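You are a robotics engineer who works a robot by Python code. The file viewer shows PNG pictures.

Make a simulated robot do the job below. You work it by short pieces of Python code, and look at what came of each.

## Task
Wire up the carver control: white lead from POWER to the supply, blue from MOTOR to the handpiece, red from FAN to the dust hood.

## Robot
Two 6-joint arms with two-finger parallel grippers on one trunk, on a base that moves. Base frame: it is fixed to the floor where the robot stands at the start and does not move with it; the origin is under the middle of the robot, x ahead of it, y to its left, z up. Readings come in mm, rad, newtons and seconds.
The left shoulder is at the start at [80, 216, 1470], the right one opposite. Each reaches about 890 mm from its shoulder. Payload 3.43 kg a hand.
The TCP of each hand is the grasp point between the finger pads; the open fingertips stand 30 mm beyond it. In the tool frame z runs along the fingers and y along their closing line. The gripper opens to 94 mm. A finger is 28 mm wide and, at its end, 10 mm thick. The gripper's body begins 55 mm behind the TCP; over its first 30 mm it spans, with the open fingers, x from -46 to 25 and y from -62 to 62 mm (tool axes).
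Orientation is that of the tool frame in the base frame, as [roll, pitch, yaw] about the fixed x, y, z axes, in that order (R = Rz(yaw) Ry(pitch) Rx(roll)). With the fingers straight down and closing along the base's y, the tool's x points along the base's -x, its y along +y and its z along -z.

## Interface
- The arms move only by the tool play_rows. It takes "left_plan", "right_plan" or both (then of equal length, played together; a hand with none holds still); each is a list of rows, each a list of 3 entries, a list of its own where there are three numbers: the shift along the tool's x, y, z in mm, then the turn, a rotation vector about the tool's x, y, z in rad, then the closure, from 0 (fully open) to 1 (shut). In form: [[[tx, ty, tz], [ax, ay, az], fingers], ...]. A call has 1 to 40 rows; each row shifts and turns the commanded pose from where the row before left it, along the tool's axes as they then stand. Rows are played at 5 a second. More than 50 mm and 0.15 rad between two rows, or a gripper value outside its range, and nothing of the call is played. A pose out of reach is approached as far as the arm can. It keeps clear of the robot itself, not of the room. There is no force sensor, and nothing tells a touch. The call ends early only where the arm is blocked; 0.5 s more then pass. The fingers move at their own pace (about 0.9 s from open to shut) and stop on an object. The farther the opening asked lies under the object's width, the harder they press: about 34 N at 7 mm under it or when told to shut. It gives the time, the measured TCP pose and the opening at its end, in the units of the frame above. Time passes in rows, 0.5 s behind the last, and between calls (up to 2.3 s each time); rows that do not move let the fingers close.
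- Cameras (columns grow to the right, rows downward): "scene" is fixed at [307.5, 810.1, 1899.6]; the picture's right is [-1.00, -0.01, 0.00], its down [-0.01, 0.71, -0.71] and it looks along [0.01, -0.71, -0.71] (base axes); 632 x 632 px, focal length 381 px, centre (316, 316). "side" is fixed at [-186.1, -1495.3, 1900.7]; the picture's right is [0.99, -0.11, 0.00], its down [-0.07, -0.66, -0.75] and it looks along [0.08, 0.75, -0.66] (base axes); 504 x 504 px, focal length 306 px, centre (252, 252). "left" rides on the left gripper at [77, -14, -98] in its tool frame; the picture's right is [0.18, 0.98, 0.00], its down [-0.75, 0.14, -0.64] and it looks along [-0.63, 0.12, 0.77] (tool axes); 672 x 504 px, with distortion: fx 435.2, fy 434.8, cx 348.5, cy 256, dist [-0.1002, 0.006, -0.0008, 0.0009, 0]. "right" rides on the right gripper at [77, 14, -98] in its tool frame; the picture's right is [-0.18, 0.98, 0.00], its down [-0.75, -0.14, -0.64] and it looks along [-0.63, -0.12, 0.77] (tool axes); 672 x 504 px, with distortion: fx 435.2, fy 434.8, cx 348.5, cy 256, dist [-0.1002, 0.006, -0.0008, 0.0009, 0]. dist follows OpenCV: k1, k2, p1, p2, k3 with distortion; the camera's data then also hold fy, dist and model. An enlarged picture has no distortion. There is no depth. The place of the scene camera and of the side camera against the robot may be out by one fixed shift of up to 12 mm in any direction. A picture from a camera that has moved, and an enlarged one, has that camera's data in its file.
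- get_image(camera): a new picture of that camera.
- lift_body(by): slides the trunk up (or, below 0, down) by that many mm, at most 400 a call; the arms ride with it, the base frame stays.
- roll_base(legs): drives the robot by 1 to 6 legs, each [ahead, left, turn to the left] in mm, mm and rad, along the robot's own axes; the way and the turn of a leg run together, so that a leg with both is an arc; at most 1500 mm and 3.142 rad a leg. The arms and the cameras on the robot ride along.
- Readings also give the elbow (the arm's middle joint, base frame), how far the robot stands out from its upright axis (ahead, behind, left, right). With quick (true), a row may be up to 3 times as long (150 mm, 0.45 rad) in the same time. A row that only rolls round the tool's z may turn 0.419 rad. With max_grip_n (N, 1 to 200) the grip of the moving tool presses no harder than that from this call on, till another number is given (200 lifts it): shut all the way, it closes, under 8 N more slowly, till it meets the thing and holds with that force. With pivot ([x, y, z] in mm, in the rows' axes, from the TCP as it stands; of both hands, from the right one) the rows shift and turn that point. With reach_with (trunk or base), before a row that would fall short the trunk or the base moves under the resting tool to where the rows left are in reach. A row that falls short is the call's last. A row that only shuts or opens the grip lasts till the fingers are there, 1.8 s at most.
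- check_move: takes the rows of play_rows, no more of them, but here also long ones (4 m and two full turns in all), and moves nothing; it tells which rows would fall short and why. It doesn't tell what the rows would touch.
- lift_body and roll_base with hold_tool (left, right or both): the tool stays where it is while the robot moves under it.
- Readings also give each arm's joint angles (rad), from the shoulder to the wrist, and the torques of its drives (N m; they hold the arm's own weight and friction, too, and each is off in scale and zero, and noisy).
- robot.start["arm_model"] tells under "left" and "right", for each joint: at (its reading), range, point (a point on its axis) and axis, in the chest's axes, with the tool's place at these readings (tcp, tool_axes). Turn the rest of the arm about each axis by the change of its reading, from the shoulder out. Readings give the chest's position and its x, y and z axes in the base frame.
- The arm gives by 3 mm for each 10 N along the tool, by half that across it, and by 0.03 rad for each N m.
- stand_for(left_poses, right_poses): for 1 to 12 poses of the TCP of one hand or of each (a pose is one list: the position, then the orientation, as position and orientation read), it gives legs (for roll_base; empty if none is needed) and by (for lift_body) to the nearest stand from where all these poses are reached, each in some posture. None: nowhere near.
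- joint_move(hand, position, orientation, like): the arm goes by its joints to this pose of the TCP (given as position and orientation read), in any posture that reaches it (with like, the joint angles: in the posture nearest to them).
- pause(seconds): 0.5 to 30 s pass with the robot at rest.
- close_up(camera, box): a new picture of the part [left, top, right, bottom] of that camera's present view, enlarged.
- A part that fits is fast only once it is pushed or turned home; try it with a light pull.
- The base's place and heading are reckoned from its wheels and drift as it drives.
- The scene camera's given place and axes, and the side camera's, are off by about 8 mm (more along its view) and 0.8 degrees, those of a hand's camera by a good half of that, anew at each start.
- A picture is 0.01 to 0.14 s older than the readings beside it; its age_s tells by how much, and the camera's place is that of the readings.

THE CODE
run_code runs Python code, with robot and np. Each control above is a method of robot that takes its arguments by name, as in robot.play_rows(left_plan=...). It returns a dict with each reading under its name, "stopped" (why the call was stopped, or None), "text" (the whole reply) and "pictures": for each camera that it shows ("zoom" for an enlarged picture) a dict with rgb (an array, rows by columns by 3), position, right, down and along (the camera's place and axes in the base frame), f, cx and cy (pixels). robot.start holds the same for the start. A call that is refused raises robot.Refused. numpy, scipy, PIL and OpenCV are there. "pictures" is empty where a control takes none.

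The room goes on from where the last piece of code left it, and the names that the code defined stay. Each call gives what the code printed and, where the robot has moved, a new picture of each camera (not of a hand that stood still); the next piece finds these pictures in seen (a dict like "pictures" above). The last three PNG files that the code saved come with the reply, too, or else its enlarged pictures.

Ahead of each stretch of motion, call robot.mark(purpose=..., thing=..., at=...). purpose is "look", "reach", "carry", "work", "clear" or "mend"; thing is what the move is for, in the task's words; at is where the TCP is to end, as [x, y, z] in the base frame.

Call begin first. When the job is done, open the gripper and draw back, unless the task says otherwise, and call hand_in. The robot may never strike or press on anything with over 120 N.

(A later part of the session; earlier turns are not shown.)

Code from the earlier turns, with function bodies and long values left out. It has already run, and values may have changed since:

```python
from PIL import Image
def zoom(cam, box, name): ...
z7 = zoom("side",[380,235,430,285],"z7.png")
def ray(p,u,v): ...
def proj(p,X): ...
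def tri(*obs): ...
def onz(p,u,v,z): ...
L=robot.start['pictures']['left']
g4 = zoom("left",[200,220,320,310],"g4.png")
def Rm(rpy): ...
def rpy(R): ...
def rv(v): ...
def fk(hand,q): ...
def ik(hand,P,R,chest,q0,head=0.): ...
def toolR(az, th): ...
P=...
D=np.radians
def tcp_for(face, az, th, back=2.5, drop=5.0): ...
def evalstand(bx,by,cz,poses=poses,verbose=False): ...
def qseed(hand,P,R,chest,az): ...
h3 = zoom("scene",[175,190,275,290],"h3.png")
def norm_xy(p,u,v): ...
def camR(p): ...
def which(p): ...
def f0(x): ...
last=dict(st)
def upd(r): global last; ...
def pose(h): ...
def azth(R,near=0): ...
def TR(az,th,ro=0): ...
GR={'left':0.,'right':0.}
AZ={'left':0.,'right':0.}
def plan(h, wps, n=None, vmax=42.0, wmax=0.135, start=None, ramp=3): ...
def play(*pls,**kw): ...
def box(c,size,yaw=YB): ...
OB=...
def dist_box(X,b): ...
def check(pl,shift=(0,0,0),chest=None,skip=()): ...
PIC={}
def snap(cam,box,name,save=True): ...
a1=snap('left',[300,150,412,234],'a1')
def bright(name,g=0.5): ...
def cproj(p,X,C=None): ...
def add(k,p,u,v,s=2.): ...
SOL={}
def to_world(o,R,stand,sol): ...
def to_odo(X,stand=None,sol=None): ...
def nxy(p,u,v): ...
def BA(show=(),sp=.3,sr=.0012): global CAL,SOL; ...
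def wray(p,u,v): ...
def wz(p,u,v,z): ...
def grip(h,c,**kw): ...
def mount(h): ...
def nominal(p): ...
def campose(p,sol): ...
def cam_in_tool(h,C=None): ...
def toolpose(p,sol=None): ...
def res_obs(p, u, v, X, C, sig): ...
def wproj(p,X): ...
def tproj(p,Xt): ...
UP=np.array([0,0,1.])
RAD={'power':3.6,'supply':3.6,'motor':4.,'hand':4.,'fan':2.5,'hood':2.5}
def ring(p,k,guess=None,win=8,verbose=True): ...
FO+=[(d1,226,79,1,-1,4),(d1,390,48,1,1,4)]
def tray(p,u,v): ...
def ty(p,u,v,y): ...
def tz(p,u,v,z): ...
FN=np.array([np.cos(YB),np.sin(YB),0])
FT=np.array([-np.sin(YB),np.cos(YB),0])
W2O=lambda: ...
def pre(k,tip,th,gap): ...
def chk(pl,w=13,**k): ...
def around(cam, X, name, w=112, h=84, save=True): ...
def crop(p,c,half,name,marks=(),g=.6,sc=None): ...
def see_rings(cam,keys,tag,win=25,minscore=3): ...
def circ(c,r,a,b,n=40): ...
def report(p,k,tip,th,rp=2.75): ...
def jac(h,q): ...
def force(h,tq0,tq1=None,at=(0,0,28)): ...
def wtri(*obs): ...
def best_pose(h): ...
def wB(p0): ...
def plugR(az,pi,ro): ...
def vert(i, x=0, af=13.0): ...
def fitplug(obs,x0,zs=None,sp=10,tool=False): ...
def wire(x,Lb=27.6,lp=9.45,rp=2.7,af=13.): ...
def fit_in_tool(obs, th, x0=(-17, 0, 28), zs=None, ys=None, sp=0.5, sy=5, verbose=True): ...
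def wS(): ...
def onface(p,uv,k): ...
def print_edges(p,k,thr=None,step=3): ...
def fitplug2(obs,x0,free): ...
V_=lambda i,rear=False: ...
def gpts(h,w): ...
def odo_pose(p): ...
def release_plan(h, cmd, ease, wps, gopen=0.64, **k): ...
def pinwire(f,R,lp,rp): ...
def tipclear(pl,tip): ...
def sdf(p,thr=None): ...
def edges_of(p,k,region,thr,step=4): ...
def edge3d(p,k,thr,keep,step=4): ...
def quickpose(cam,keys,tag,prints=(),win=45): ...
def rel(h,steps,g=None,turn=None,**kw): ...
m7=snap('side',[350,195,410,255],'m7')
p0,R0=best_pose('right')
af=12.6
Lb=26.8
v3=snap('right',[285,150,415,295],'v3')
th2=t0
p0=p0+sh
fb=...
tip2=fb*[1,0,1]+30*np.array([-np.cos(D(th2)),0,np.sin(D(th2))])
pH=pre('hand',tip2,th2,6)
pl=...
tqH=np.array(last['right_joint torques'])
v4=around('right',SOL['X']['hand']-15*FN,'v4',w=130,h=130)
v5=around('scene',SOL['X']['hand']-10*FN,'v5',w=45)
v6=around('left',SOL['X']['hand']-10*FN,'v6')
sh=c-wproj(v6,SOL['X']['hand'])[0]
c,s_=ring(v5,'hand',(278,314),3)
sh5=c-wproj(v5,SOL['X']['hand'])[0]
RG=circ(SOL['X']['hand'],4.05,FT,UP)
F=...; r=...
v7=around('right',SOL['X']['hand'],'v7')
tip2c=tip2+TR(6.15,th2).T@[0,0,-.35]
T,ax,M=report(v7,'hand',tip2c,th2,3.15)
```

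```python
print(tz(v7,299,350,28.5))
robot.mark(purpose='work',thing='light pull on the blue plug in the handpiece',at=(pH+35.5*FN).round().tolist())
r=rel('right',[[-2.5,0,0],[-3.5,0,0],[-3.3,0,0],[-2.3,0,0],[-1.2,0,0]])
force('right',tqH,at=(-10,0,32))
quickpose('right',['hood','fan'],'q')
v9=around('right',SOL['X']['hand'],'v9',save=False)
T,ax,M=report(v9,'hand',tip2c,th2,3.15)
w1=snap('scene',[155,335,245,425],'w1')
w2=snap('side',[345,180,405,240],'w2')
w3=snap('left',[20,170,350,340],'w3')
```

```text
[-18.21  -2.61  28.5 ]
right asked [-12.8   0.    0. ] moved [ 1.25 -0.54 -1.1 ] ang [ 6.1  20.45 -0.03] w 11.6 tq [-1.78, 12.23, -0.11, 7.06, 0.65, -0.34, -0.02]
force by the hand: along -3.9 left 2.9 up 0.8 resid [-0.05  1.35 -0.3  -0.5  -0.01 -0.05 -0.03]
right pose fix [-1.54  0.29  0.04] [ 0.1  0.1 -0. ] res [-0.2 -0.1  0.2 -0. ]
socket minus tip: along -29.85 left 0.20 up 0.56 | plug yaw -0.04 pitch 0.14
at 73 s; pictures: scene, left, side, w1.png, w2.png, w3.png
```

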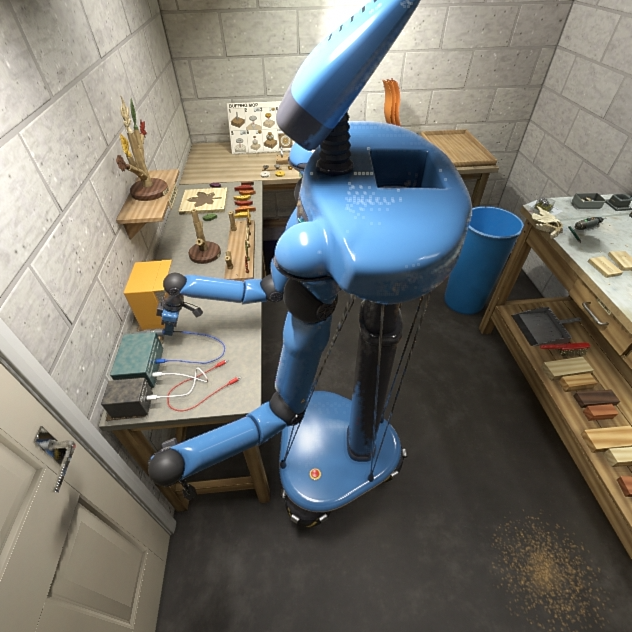

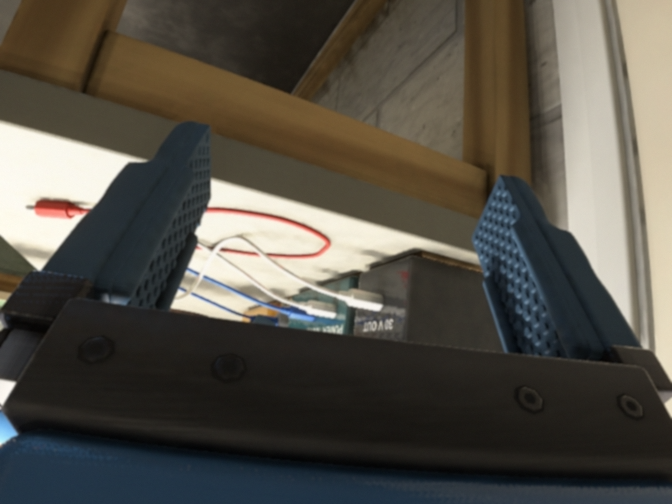

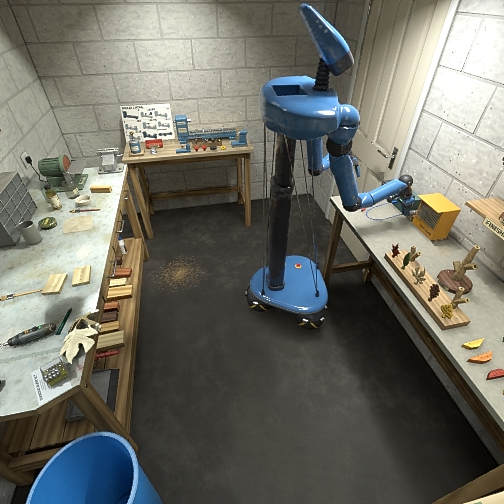

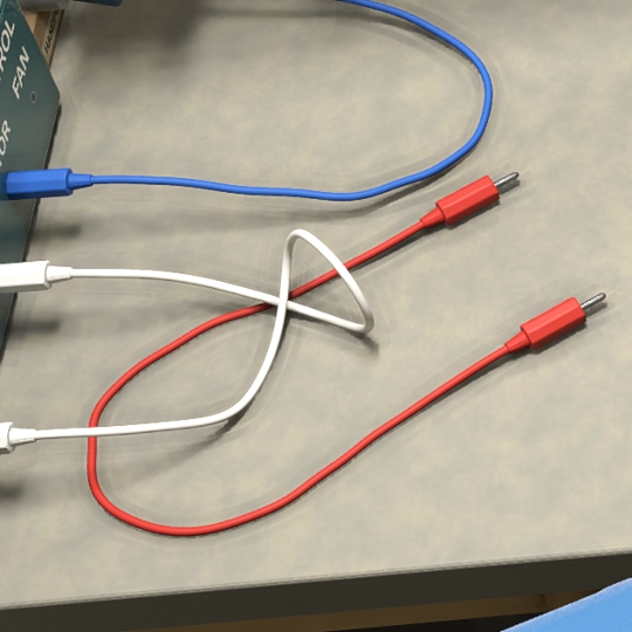

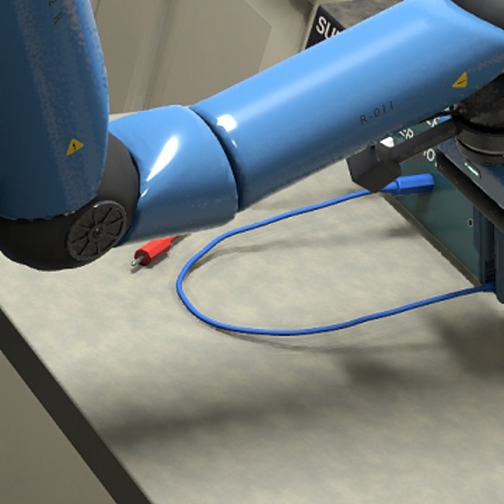

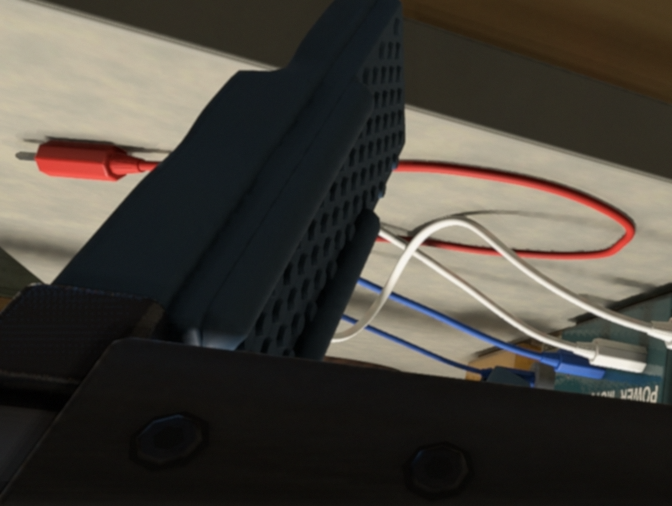

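```python
for k in ('red1tip','red1rear','red2tip','red2rear'): print(k,to_odo(SOL['X'][k]),wproj(w1,SOL['X'][k]))
r1t,r1r,r2t,r2r=[SOL['X'][k] for k in ('red1tip','red1rear','red2tip','red2rear')]
d1_=(r1t-r1r)/np.linalg.norm(r1t-r1r);d2_=(r2t-r2r)/np.linalg.norm(r2t-r2r)
print(np.linalg.norm(r1t-r1r),np.linalg.norm(r2t-r2r),np.degrees(np.arctan2(d1_[1],d1_[0])),np.degrees(np.arctan2(d2_[1],d2_[0])))
lf=np.array([-d1_[1],d1_[0],0])
for uv in [(350,196),(400,183),(420,177),(440,169),(460,156),(478,136),(489,100)]:
    X=wz(w1,*uv,852)-to_odo(r1t);print(uv,round(X@d1_,1),round(X@lf,1))
crop(g4,(290,250),120,'o1',g=1)
crop(a1,(270,200),170,'o2',g=1)
# gripper outline against the picture
tp,tR=toolpose(v4)
Gm=np.array([(x,y,z) for x in (-46,) for y in np.linspace(-20,20,9) for z in np.linspace(-105,-65,9)],float)
crop(v5,(470,160),160,'o3',[(wproj(v5,tp+Gm@tR.T),(255,0,0))],g=.7)
```

```text
red1tip [631.46   5.62 857.21] [[518.79 174.29]]
red1rear [673.48  35.29 856.28] [[422.26 223.63]]
red2tip [578.01  76.37 856.28] [[605.59 294.81]]
red2rear [619.16 107.93 857.01] [[507.11 349.39]]
51.447220742507774 51.85761975309999 -144.79467286657012 -142.52906733453284
(350, 196) -73.2 39.6
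(400, 183) -49.7 33.0
(420, 177) -40.0 30.9
(440, 169) -29.8 29.8
(460, 156) -18.2 31.7
(478, 136) -5.4 38.2
(489, 100) 9.1 56.5
o1 origin 170 130 scale 3
o2 origin 100 30 scale 2
o3 origin 310 0 scale 2
at 73 s; pictures: o1.png, o2.png, o3.png
```

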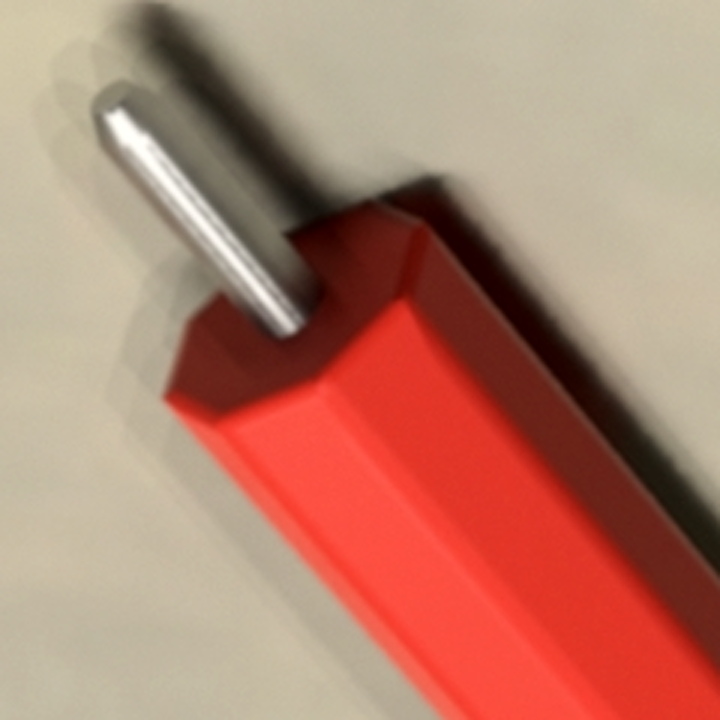

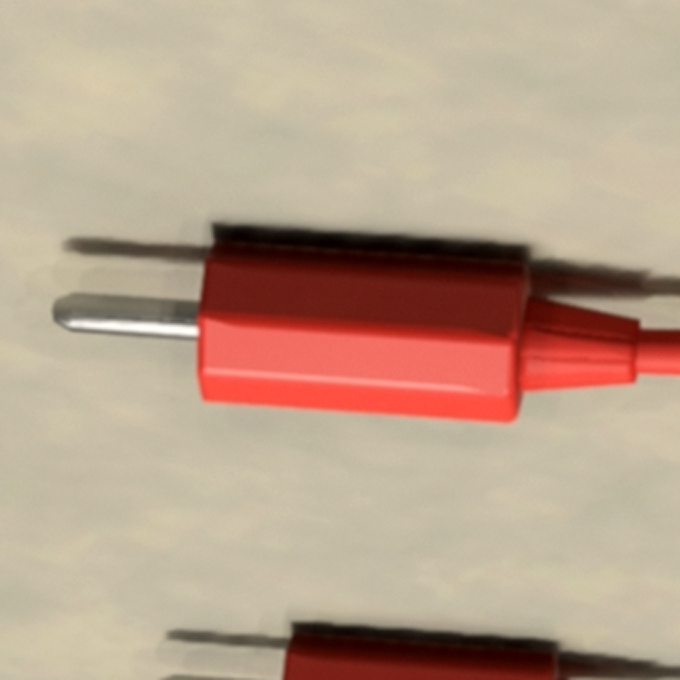

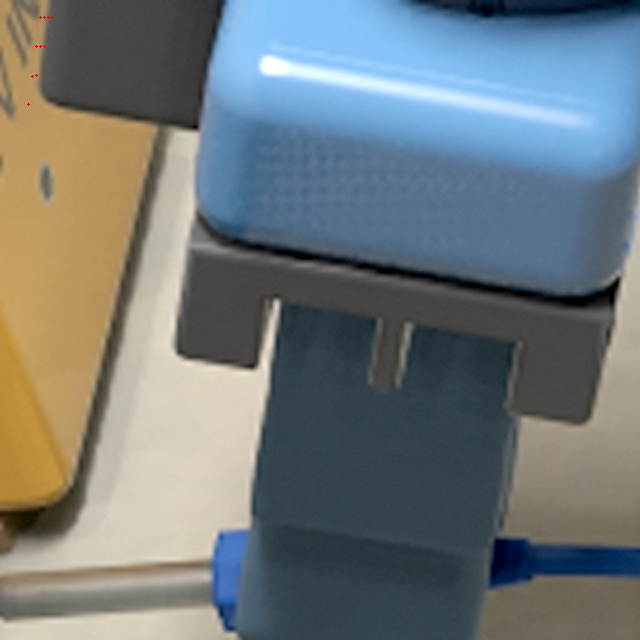

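```python
ob2=[(g4,207,162,lambda d:(d['lp'],0,0),2),(a1,127,186,lambda d:(d['lp'],0,0),2),
(g4,225.5,262,V_(2),1.5),(g4,242,272,V_(1),2),(g4,277,257,V_(-1),2),(g4,304,229,V_(-2),2),(g4,312,205,V_(-3),2),
(a1,201,229,V_(1),2),(a1,200,217,V_(-1),2),(a1,199,187,V_(-2),2),(a1,204,158,V_(-3),2),(a1,357,240,V_(1,1),2),(a1,356,226,V_(-1,1),2),(a1,357,197,V_(-2,1),2),(a1,418,206,lambda d:(-d['Lr'],0,0),2),(g4,427,421,lambda d:(-d['Lr'],0,0),3)]
xr2=fitplug2(ob2,np.r_[r2t-13*d2_,-142.5,0,0],dict(lp=13,Lb=27,af=13,Lr=38))
```

```text
face(odo) [588.86  84.66 856.3 ] az,pitch,roll [-142.97   -0.21    0.65] {'lp': np.float64(13.65), 'Lb': np.float64(27.67), 'af': np.float64(12.65), 'Lr': np.float64(38.15)} sd [0.17 0.12 0.17 0.57 0.36 1.29 0.24 0.24 0.21 0.32] res [-0.  -0.   0.1 -1.1 -0.1  0.9  0.6  0.  -0.3  0.6  0.4  0.6 -0.4 -0.1 -0.1 -0.3 -1.  -0.8 -0.2 -0.3 -1.   0.6 -0.  -0.1 -0.1  0.4  0.1  0.4  0.8
 -0.7 -0.6 -0.9 -0.4  0. ]
at 73 s; pictures: none, as the robot has not moved
```

```python
pc,Rc=odo_pose(v4);pc=pc+35.2*FN+1.55*FT-2.75*UP;Rc=rv(D(.3)*UP)@Rc
plR=release_plan('right',(pc,Rc),2,[list(pc-14*FN+[0,0,22])+[6,th2,.64],[770,-140,958,6,25,.64],[590,-315,950,12,35,.5]],vmax=36);chk(plR)
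fr1=to_odo(r1t)-13.7*d1_;fr1[2]=856.1;fr2=to_odo(xr2[:3]);fr2[2]=856.1
ch=np.array([251,17,1485.])
for nm,face,az,th,push in [('r1',fr1,-144.5,18,0),('FAN',to_odo(SOL['X']['fan']),6.15,18,12),('r2',fr2,-143,31,0),('r2',fr2,-143,33,0)]:
    p,R=tcp_for(face,D(az),D(th),2.8,4.6);p=p+push*FN;q,e,m,J=ik('left',p,R,ch,qseed('left',p,R,ch,D(az)));print(nm,p,q,round(e,1),round(m,2),round(np.linalg.norm(J[5]-J[1])))
for th in (29,31,33):
  for cz in (1385,1360):
    ch=np.array([251,17,cz]);p,R=tcp_for(to_odo(SOL['X']['hood']),D(6.15),D(th-1),2.8,4.6)
    G=gpts('left',30);X=p+G[:,:3]@R.T+W2O()
    cl={k:round(float((dist_box(X,OB[k])-G[:,3]).min()),1) for k in ('roof','hood','hp')}
    p=p+12*FN;q,e,m,J=ik('left',p,R,ch,qseed('left',p,R,ch,D(6)));print('hood',th,cz,q,round(e,1),round(m,2),round(np.linalg.norm(J[5]-J[1])),cl)
print(to_odo(SOL['X']['hood top front R']),wtri(*P['hood top front L']))
```

```text
right 16 rows; joint margin [ 0.17 10.  ] ik err 0.0 q end [ 0.78 -0.39  0.    2.39  0.5  -1.62 -0.87] {'hood': (19.7, 0), 'roof': (12.9, 0), 'ctl': (20.0, 0), 'hp': (4.3, 0), 'leaves': (45.8, 12), 'table': (39.6, 0)}
r1 [663.32  28.26 884.36] [-0.41  0.19  0.    1.32  0.27 -1.67 -2.11] 0.0 0.34 583
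FAN [855.02 -16.44 918.41] [-0.51  0.54  0.    0.89 -0.19 -1.18  0.66] 0.0 0.83 645
r2 [613.02 102.87 884.43] [-0.18  0.06  0.    1.42  0.4  -1.84 -2.28] 0.0 0.16 565
r2 [613.53 103.25 884.29] [-0.17  0.08  0.    1.39  0.42 -1.86 -2.29] 0.0 0.15 571
hood 29 1385 [-0.75  0.84  0.    0.62 -0.4  -1.16  0.97] 0.0 0.58 670 {'roof': 5.4, 'hood': 5.4, 'hp': 37.1}
hood 29 1360 [-0.75  0.81  0.    0.75 -0.38 -1.25  0.93] 0.0 0.72 660 {'roof': 5.4, 'hood': 5.4, 'hp': 37.1}
hood 31 1385 [-0.76  0.82  0.    0.66 -0.43 -1.15  0.98] 0.0 0.62 668 {'roof': 8.4, 'hood': 5.4, 'hp': 37.5}
hood 31 1360 [-0.76  0.79  0.    0.78 -0.42 -1.24  0.94] 0.0 0.74 657 {'roof': 8.4, 'hood': 5.4, 'hp': 37.5}
hood 33 1385 [-0.77  0.8   0.    0.68 -0.46 -1.14  1.  ] 0.0 0.65 666 {'roof': 12.6, 'hood': 5.4, 'hp': 37.9}
hood 33 1360 [-0.77  0.77  0.    0.8  -0.45 -1.23  0.96] 0.0 0.77 655 {'roof': 12.6, 'hood': 5.4, 'hp': 37.9}
[ 866.28 -313.53 1043.62] (array([ 846.18, -146.18, 1044.46]), [0.23, 0.23])
at 73 s; pictures: none, as the robot has not moved
```

```python
plR=release_plan('right',(pc,Rc),2,[list(pc-14*FN+[0,0,22])+[6,th2,.64],[780,-135,956,6,25,.64],[625,-305,950,14,35,.5]],vmax=36);chk(plR)
c=robot.check_move(right_plan=plR['rows']);print(c['text'])
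if 'every row is in reach' in c['text']:
    robot.mark(purpose='clear',thing='blue plug in the handpiece',at=[625,-305,950])
    r=play(plR)
    robot.mark(purpose='reach',thing='red lead, first plug',at=[696,369,1029])
    r=upd(robot.lift_body(by=115));print(r['left_position'],r['right_position'],r['chest position'])
    x1=around('scene',SOL['X']['hand']-15*FN,'x1',w=45)
    x2=snap('left',[150,110,262,222],'x2');x3=snap('left',[450,160,562,272],'x3');bright('x2');bright('x3')
```

```text
right 16 rows; joint margin [ 0.22 10.  ] ik err 0.0 q end [ 0.64 -0.32  0.    2.34  0.46 -1.6  -0.78] {'hood': (19.5, 0), 'roof': (13.0, 0), 'ctl': (19.8, 0), 'hp': (4.0, 0), 'leaves': (43.8, 12), 'table': (39.2, 0)}
right hand would fall short: row 15, 16 (row 15: the arm would meet the robot's body; short by 14.0 mm and 0.017 rad; the last pose is in reach with the trunk moved by -50.0 mm; with reach_with the robot looks for a place from which the rows are in reach)
at 73 s; pictures: scene, side
```

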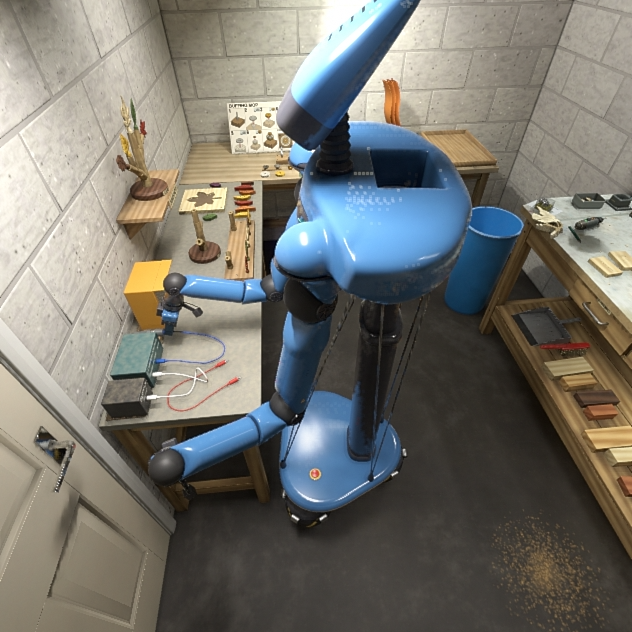

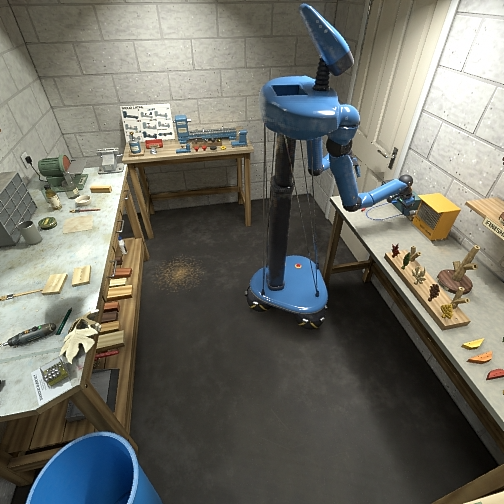

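```python
park=[665,-345,962]
plR=release_plan('right',(pc,Rc),2,[list(pc-14*FN+[0,0,22])+[6,th2,.64],[785,-140,956,7,25,.64],park+[14,31,.5]],vmax=36);chk(plR)
c=robot.check_move(right_plan=plR['rows']);print(c['text'])
if 'every row is in reach' in c['text']:
    robot.mark(purpose='clear',thing='blue plug in the handpiece',at=park)
    r=play(plR)
    robot.mark(purpose='reach',thing='red lead, first plug',at=[696,369,1029])
    r=upd(robot.lift_body(by=115));print(r['left_position'],r['right_position'],r['chest position'])
    x1=around('scene',SOL['X']['hand']-15*FN,'x1',w=45)
    x2=snap('left',[150,110,262,222],'x2');x3=snap('left',[450,160,562,272],'x3');bright('x2');bright('x3')
```

```text
right 16 rows; joint margin [ 0.27 12.  ] ik err 0.0 q end [ 0.64 -0.11  0.    2.23  0.42 -1.73 -0.74] {'hood': (19.6, 0), 'roof': (13.1, 0), 'ctl': (19.9, 0), 'hp': (4.1, 0), 'rack': (45.9, 12), 'leaves': (4.3, 12), 'table': (39.3, 0)}
every row is in reach
right t 77.0 at [ 665.4 -345.2  962.2] [14.31 30.71 -0.28] err [ 0.4 -0.2  0.2] w 46.6 q [0.635, -0.105, 0.0, 2.222, 0.41, -1.738, -0.738] chest [251.1, 17.1, 1369.6]
[694.9, 369.5, 1027.9] [665.4, -344.3, 1077.0] [250.7, 17.3, 1484.4]
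at 79 s; pictures: scene, right, left, side, x1.png, x2.png, x3.png
```

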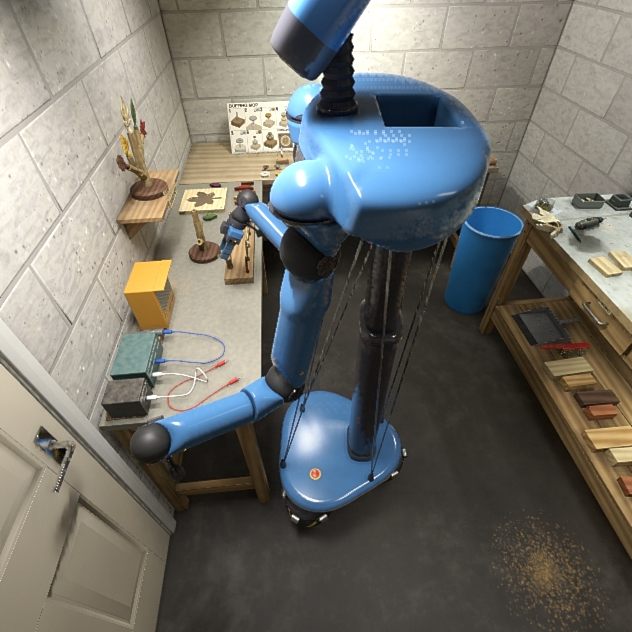

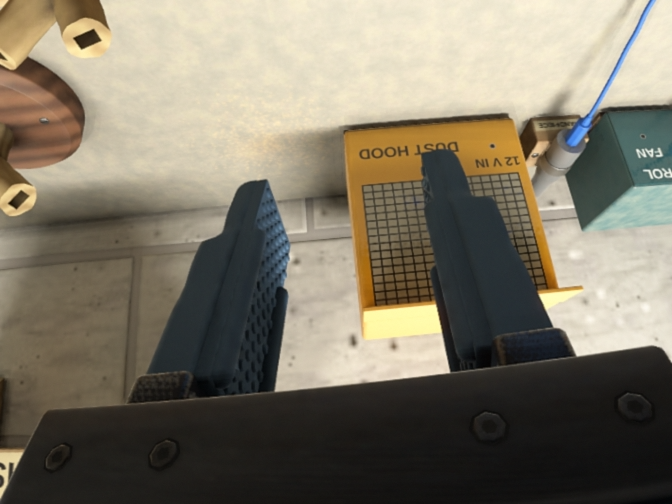

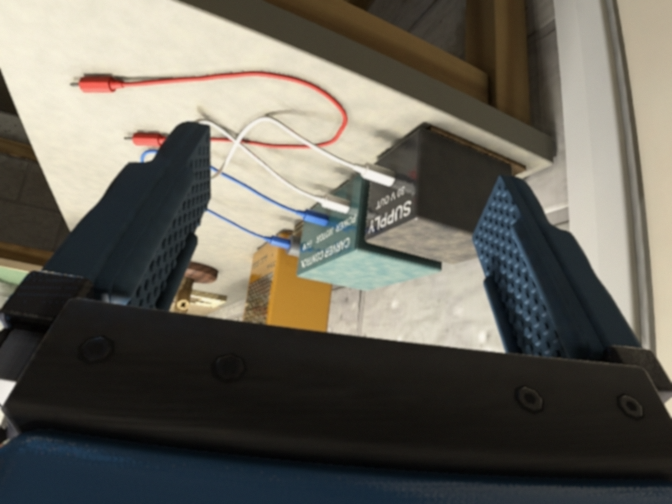

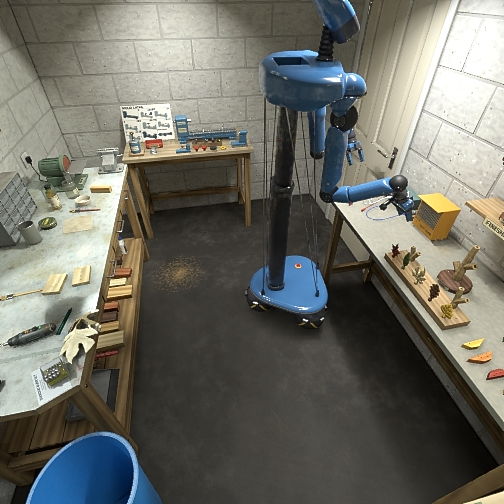

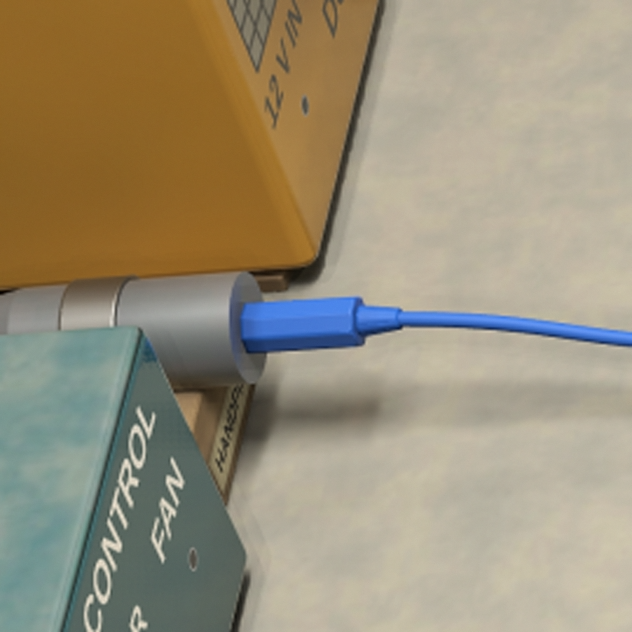

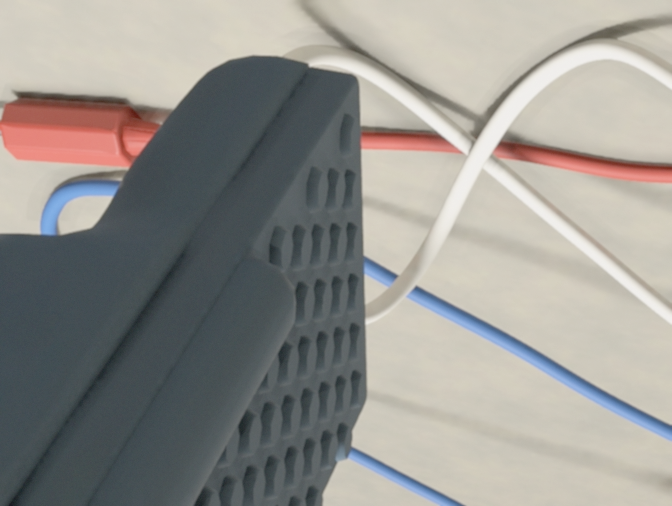

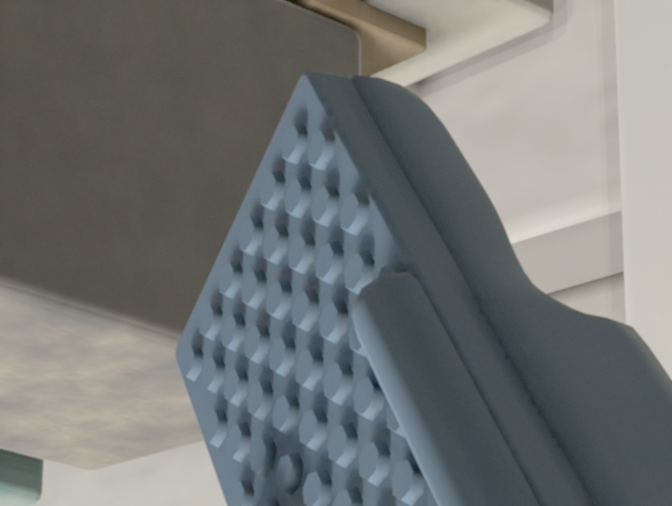

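```python
y1=snap('side',[380,235,430,285],'y1',save=False)
y2=snap('scene',[175,190,275,290],'y2',save=False)
Image.fromarray(np.concatenate([z7['rgb'],y1['rgb']],1)).save('o1.png')
Image.fromarray(y2['rgb']).save('o2.png')
print('red leaf top',wtri((h3,452,417),(z7,185,87)),'green',wtri((h3,447,317),(z7,299,174)))
FO=[f for f in FO if f[0] is not L]+[(x2,358,77,1,-1,4),(x2,367,398,-1,-1,6),(x3,305,73,1,1,4),(x3,176,356,-1,1,6)]
keep=dict(SOL['pose'])
for k,p in (('fan',PIC['qfan']),('hood',PIC['qhood'])):
    c,s_=ring(p,k,None,6,verbose=False);add(k,p,c[0],c[1],1.)
for k in ('fan','hood'):
    p=around('right',SOL['X'][k],'y'+k,save=False);c,s_=ring(p,k,None,20)
    if s_>3: add(k,p,c[0],c[1],1.)
so=BA(show=list(RAD)+['red1tip','red2tip'],sp=.45,sr=.001)
for k,v in keep.items(): SOL['pose'].setdefault(k,v)
```

```text
red leaf top (array([ 620.01, -441.22,  968.31]), [2.4, 2.4]) green (array([ 630.45, -524.52,  986.29]), [0.04, 0.04])
fan [486.77 257.34   2.64] score 8.1 pred [494.39 255.36]
hood [325.59 264.83   2.61] score 7.5 pred [333.16 262.84]
cost 34.8 dof 203 fin [13.69  0.81 29.65]
left [-0.78  2.63  0.9 ] [ 0.16 -0.35  0.08] sd [0.28 0.39 0.6 ] [0.07 0.06 0.11]
right [-0.14 -3.32  6.08] [ 0.33 -0.13  0.02] sd [0.22 0.42 0.58] [0.12 0.07 0.06]
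stand 1 [-5.83  1.27 -0.17] -0.0
stand 2 [-6.11 -0.47  0.24] -0.05
supply odo [847.4  181.66 889.94] sd [0.96 0.66 0.61] res [-0.5  1.1 -0.1 -0.6  0.  -0.1 -0.2  0.1 -0.2  0.1  0.   0.  -0.2  0.1]
power odo [857.11  93.9  889.89] sd [0.96 0.68 0.64] res [-0.1  0.3  0.1  0.  -0.1 -0.  -0.1 -0.1  0.1  0.2]
motor odo [863.03  39.33 890.06] sd [0.92 0.64 0.61] res [-0.   0.   0.2  0.4 -0.  -0.5  0.1  0.3  0.1 -0.4 -0.   0.2 -0.   0.1]
fan odo [868.86 -15.23 890.12] sd [0.91 0.65 0.61] res [ 0.1 -0.1  0.2 -0.2 -0.2 -0.1  0.   0.2 -0.2  0.   0.3  0.1 -0.  -0.   0.1 -0.  -0.  -0.1]
hand odo [877.25 -91.48 890.23] sd [0.92 0.68 0.63] res [ 0.3  0.2  0.4 -0.  -0.3  0.2 -0.1 -0.  -0.1  0.1  0.3 -0.1]
hood odo [ 886.1  -171.05  890.11] sd [0.92 0.69 0.64] res [ 0.2 -0.4  0.3  0.  -0.2  0.2  0.4 -0.1  0.1 -0.  -0.1 -0.1  0.2  0.1]
red2tip odo [578.2   75.94 855.95] sd [0.63 0.59 0.76] res [ 0.2 -0.7  0.2  0.2  0.1 -0.5]
red1tip odo [631.76   5.23 856.99] sd [0.76 1.04 0.92] res [-0.  0. -0.  0.]
at 79 s; pictures: o1.png, o2.png
```

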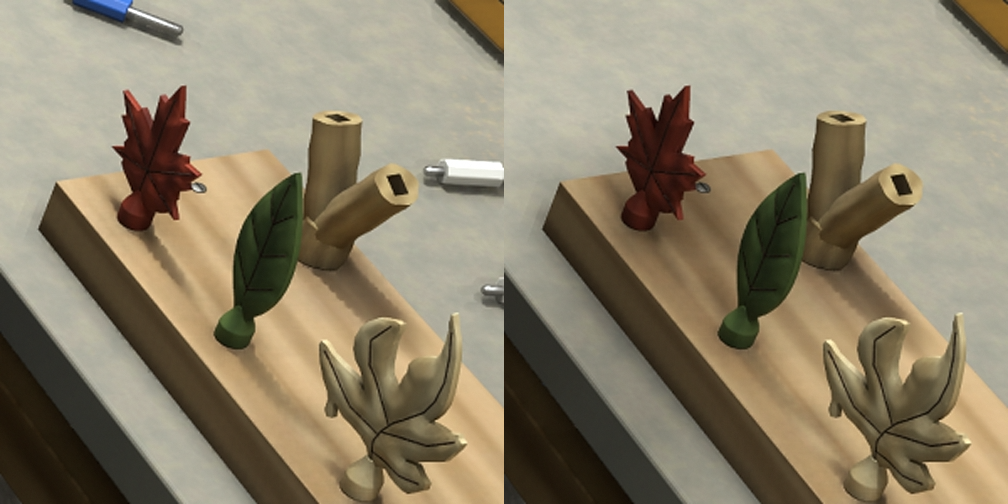

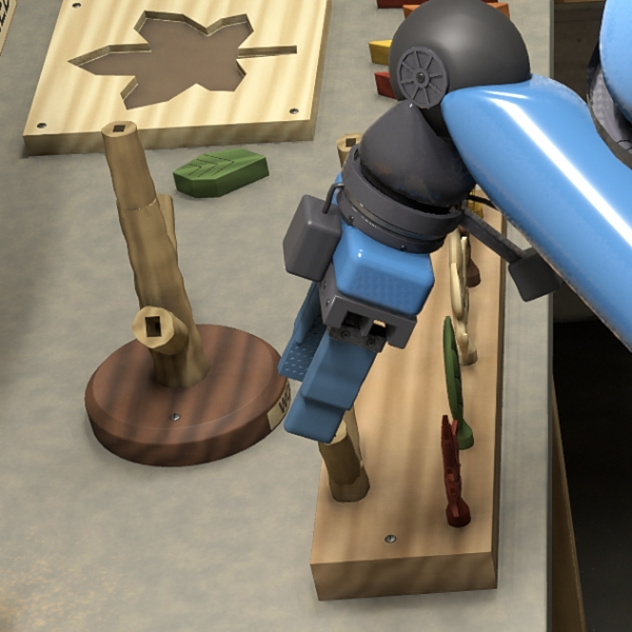

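```python
r1t,r1r=SOL['X']['red1tip'],SOL['X']['red1rear'];d1_=(r1t-r1r)*[1,1,0];d1_/=np.linalg.norm(d1_)
fr1=to_odo(r1t)-13.7*d1_;fr1[2]=856.1;az1=-144.5;th1=18
pr1,_=tcp_for(fr1,D(az1),D(th1),2.8,3.4);print(fr1,pr1)
print('curl top',wtri((w1,297,231),(m7,137,13)),wtri((w1,370,322),(m7,118,68)))
OB['curl']=box((675,60,850),(50,60,68),0)
pL,RL=best_pose('left');AZ['left']=-65
pl=plan('left',[[640,200,1005,-100,24,.35],list(pr1+[-6,10,55])+[-141,th1,.68],list(pr1)+[az1,th1,.7]],start=(pL,RL),vmax=36);chk(pl)
print(robot.check_move(left_plan=pl['rows'])['text'])
```

```text
[642.95  13.13 856.1 ] [663.62  27.87 885.56]
curl top (array([698.69,  87.69, 912.5 ]), [11.62, 11.62]) (array([687.19,  92.92, 857.31]), [0.59, 0.59])
left 16 rows; joint margin [-0.03  4.  ] ik err 0.0 q end [-0.41  0.19  0.    1.32  0.27 -1.67 -2.1 ] {'table': (2.7, 15), 'curl': (9.0, 15)}
left hand would fall short: row 4 (row 4: joint 5 at its end (1 is at the shoulder); short by 22.0 mm and 0.087 rad; another posture of the arm reaches the last pose; with reach_with the robot looks for a place from which the rows are in reach)
at 79 s; pictures: scene, side
```

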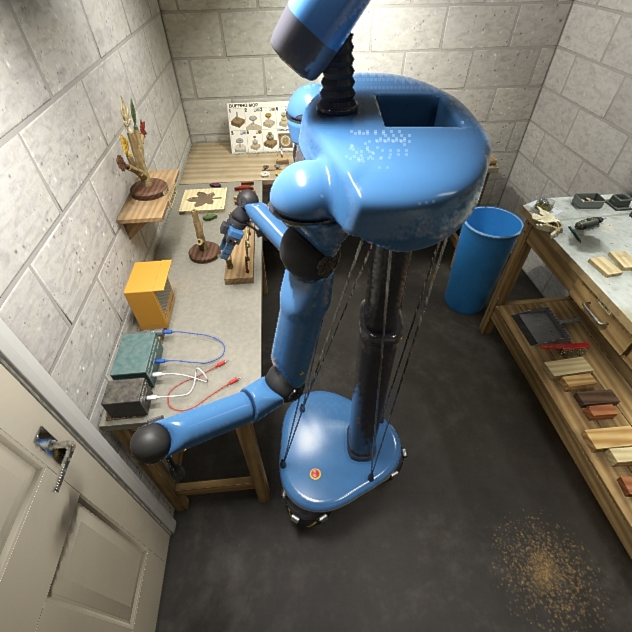

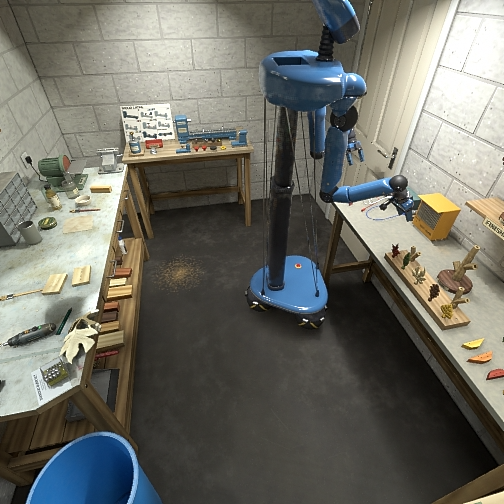

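```python
pl=plan('left',[[685,220,985,-95,26,.35],list(pr1+[-4,10,52])+[-141,th1,.68],list(pr1)+[az1,th1,.7]],start=(pL,RL),vmax=36);chk(pl)
c=robot.check_move(left_plan=pl['rows']);print(c['text'])
if 'every row is in reach' in c['text']:
    robot.mark(purpose='reach',thing='red lead, first plug',at=pr1.round().tolist())
    r=play(pl)
    aa1=around('left',fr1+W2O()+[4,3,0],'aa1',w=160,h=150)
```

```text
left 15 rows; joint margin [0.05 1.  ] ik err 0.0 q end [-0.41  0.19  0.    1.32  0.27 -1.67 -2.1 ] {'table': (2.7, 14), 'curl': (7.8, 10)}
every row is in reach
left t 82.9 at [664.3  27.8 886.2] [-144.41   18.16   -0.14] err [ 0.68 -0.07  0.64] w 28.2 q [-0.41, 0.192, 0.0, 1.326, 0.271, -1.682, -2.101] chest [250.7, 17.1, 1484.4]
at 83 s; pictures: scene, left, side, aa1.png
```

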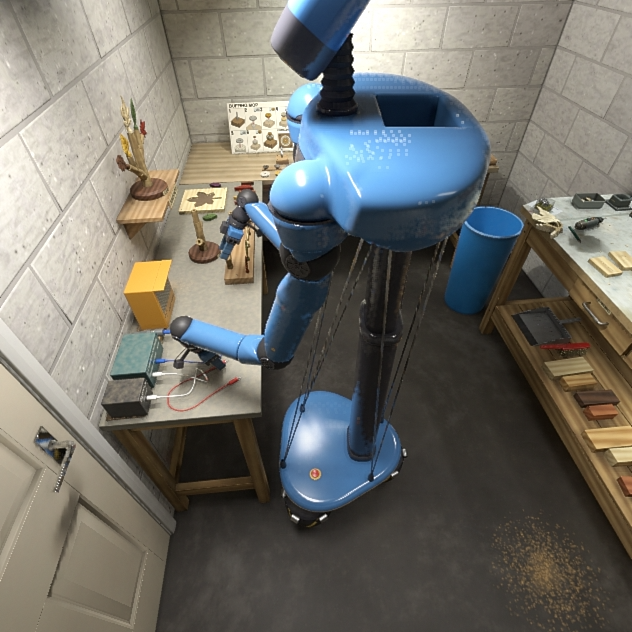

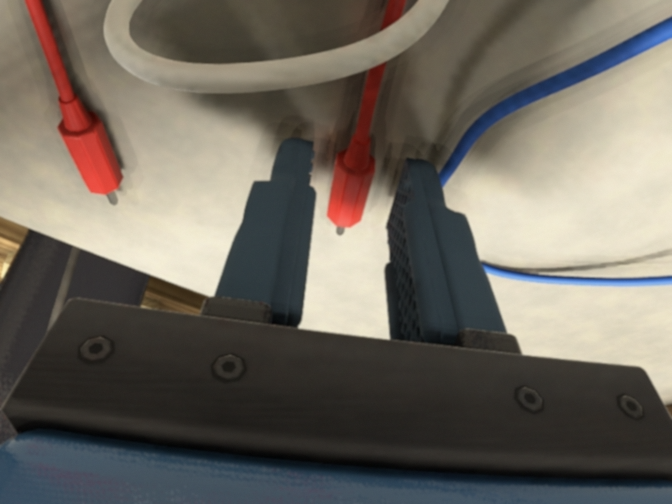

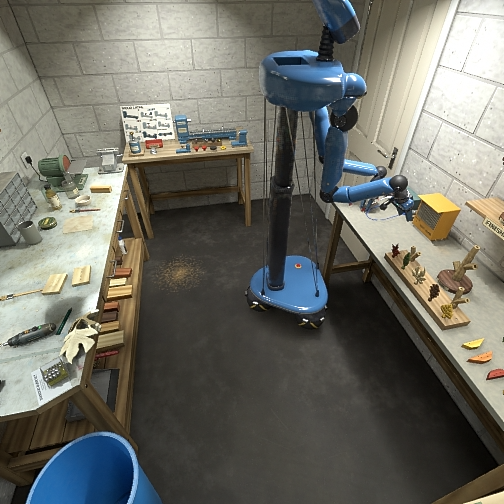

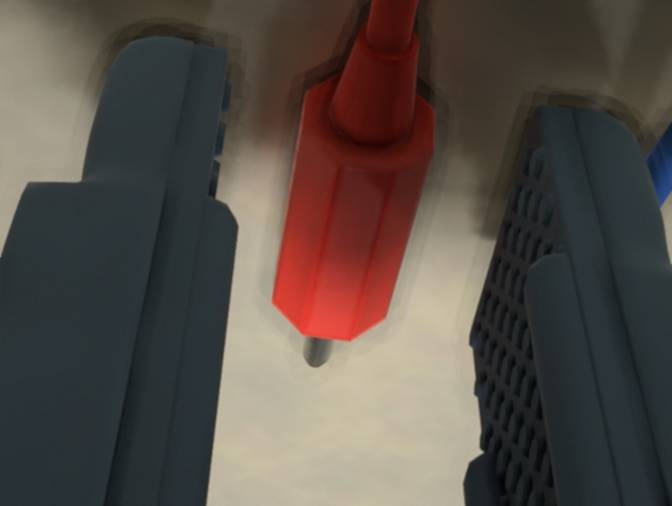

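```python
aa2=snap('left',[40,85,160,215],'aa2')
p0,R0=best_pose('left');a0,t0,r0=azth(R0,-144);print(p0,a0,t0,r0)
afr=12.7;Lr=27.5
oa=[(aa1,273,301,vert(-2,0,afr),1.5),(aa1,303,335,vert(-1,0,afr),1.5),(aa1,351,341,vert(1,0,afr),1.5),(aa1,386,316,vert(2,0,afr),1.5),(aa1,341,167,vert(-1,-Lr,afr),3),(aa1,395,172,vert(1,-Lr,afr),3),(aa1,434,152,vert(2,-Lr,afr),3),(aa1,300,135,vert(-2,-Lr,afr),4)]
fit_in_tool(oa,t0)
fa,Ra=fit_in_tool(oa,t0,zs=(856.1-p0[2],.5))
print('face ahead of finger corner',(fa-[-14,0,30])@Ra[:,0],'corner above table',(p0+R0@[14,0,30])[2]-849.7)
crop(aa1,(325,330),60,'o1',[(tproj(aa1,pinwire(fa,Ra,13.8,1.75)),(0,255,0))],g=1)
print(tproj(aa1,np.array([[13.7,-14.9,29.65],[13.7,14.9,29.65],[-13.7,14.9,29.65]])))
```

```text
[664.62  28.52 886.23] -144.37577871760269 18.12485458689189 -0.13094728055334245
face in tool [-16.5   -0.02  37.46] yaw,pitch,roll [ 1.27 -0.36 -0.55] sd [0.87 0.18 1.26 0.36 0.42 0.99] up -30.47 res [-0.   1.1  0.6 -0.7 -0.1 -0.7 -0.5  0.9 -0.4 -0.3 -0.1  0.6 -0.  -0.6  0.8 -0.9  0.3 -0.7 -0.1]
face in tool [-16.26  -0.06  37.11] yaw,pitch,roll [ 1.28 -0.43 -0.54] sd [0.43 0.13 0.6  0.36 0.37 0.98] up -30.21 res [-0.1  1.1  0.5 -0.6 -0.  -0.6 -0.4  0.9 -0.4 -0.3 -0.1  0.6  0.1 -0.7  0.8 -0.9 -0.2  0.3 -0.9 -0.1]
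face ahead of finger corner 4.400850637729247 corner above table 3.6635170710939065
o1 origin 265 270 scale 6
[[229.9   52.35]
 [535.69 104.65]
 [469.51 331.47]]
at 83 s; pictures: aa2.png, o1.png
```

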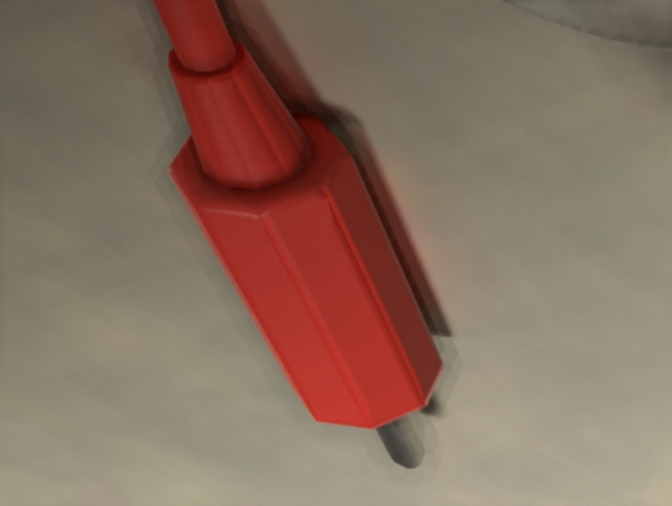

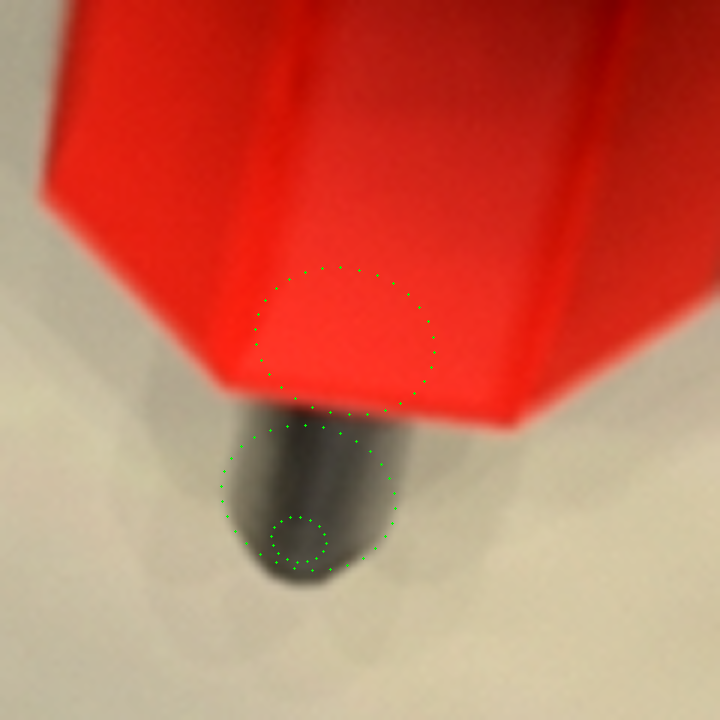

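```python
fd=np.array([np.cos(D(a0)),np.sin(D(a0)),0]);sh=1.4*fd-2.1*UP
r=upd(robot.play_rows(left_plan=[[(R0.T@sh).round(3).tolist(),[0,0,0],.74],[[0,0,0],[0,0,0],1.]]));GR['left']=1.
print(r['left_gripper_width'],r['left_position'],r['clock'])
aa3=snap('left',[285,130,415,270],'aa3')
th1=t0;p0=p0+sh
tip1=fa*[1,0,1]-R0.T@sh*[1,0,1]+14*np.array([-np.cos(D(th1)),0,np.sin(D(th1))])
pF=pre('fan',tip1,th1,6);print(tip1,pF)
def wF(): return [list(p0+[0,-3,26])+[-140,th1,1],[700,-25,948,-80,th1,1],[765,-32,936,-15,th1,1],list(pF-16*FN+[0,-1,2])+[6.15,th1,1],list(pF)+[6.15,th1,1]]
pl=plan('left',wF(),start=(p0,R0),vmax=26);chk(pl);tipclear(pl,tip1)
print(robot.check_move(left_plan=pl['rows'])['text'])
```

```text
11.6 [664.0, 29.5, 884.3] 83.5
[-28.89   0.    39.03] [823.53 -20.11 918.23]
left 24 rows; joint margin [0.27 2.  ] ik err 0.0 q end [-0.54  0.44  0.    1.06 -0.2  -1.25  0.69] {'ctl': (21.3, 23), 'hp': (48.8, 23), 'table': (5.5, 0), 'curl': (14.4, 0)}
tip to panel plane, min 6.0
every row is in reach
at 84 s; pictures: scene, left, side, aa3.png
```

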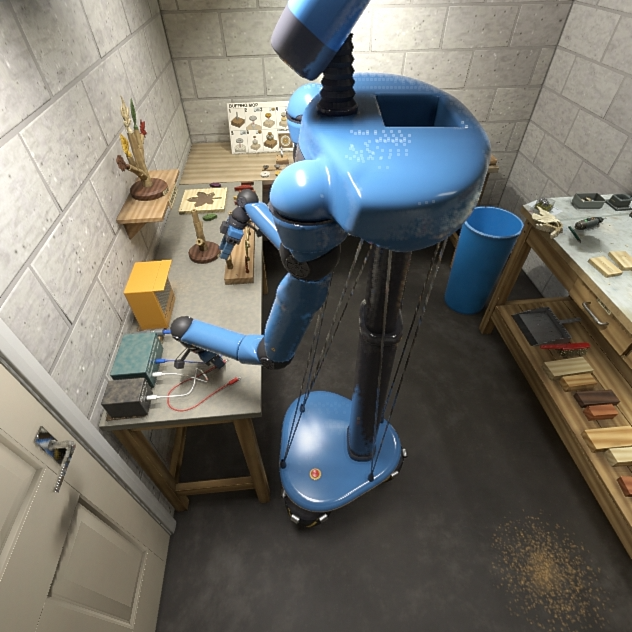

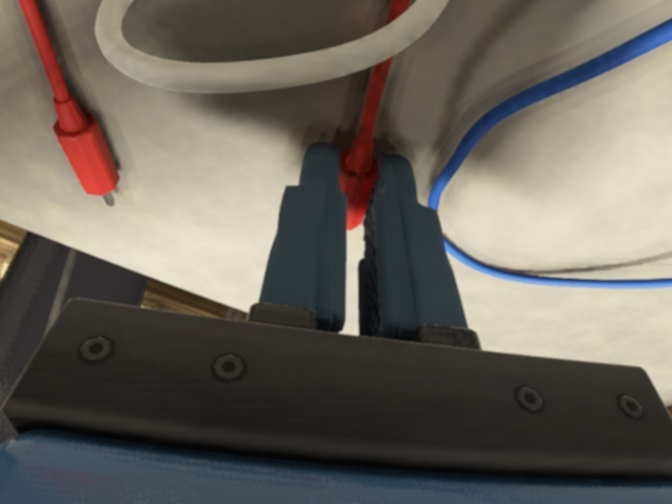

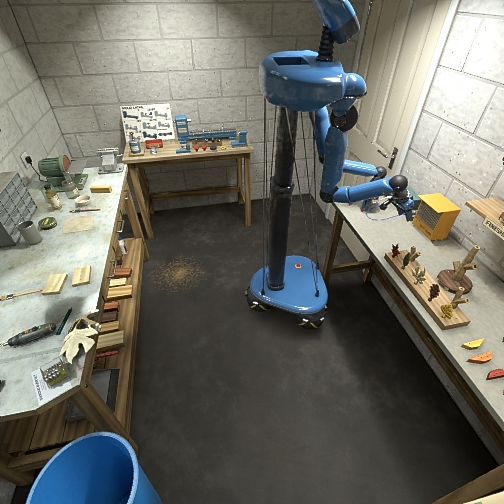

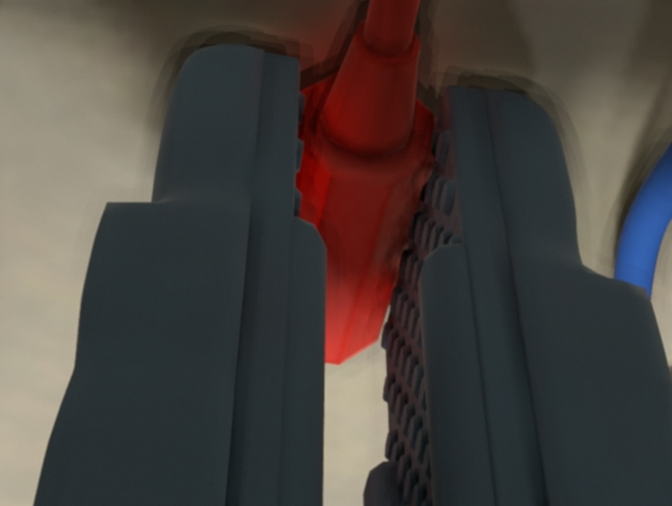

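```python
fa2,Ra2=fit_in_tool([(aa3,339,365,vert(1,0,afr),1.5),(aa3,377,338,vert(2,0,afr),1.5),(aa3,334,178,vert(-1,-Lr,afr),5),(aa3,394,184,vert(1,-Lr,afr),5)],th1,zs=(-28.1,.3),ys=.1,sy=.7)
tip1=fa2*[1,0,1]+14*np.array([-np.cos(D(th1)),0,np.sin(D(th1))]);pF=pre('fan',tip1,th1,6);print(tip1,pF)
pl=plan('left',wF(),start=(p0,R0),vmax=26)
robot.mark(purpose='carry',thing='red lead to FAN',at=pF.round().tolist())
r=play(pl)
tqF=np.array(last['left_joint torques'])
ab1=around('left',SOL['X']['fan']-8*FN,'ab1',w=130,h=130)
ab2=around('scene',SOL['X']['fan']-10*FN,'ab2',w=45)
ab3=around('right',SOL['X']['fan']-10*FN,'ab3')
```

```text
face in tool [-15.9    0.    34.79] yaw,pitch,roll [ 0.08 -0.12 -1.47] sd [0.37 0.12 0.4  0.43 0.44 1.54] up -28.12 res [ 0.5 -0.6 -0.4  0.8  0.2 -0.4  0.1  0.1 -0.1 -0.1  0.1 -0.2 -0.3]
[-29.2    0.    39.14] [823.19 -20.15 918.24]
left t 88.8 at [822.9 -20.6 918.2] [ 5.74 18.22 -0.09] err [-0.29 -0.45 -0.04] w 11.6 q [-0.545, 0.435, 0.0, 1.073, -0.197, -1.257, 0.681] chest [250.6, 17.1, 1484.4]
at 89 s; pictures: scene, left, side, ab1.png, ab2.png, ab3.png
```

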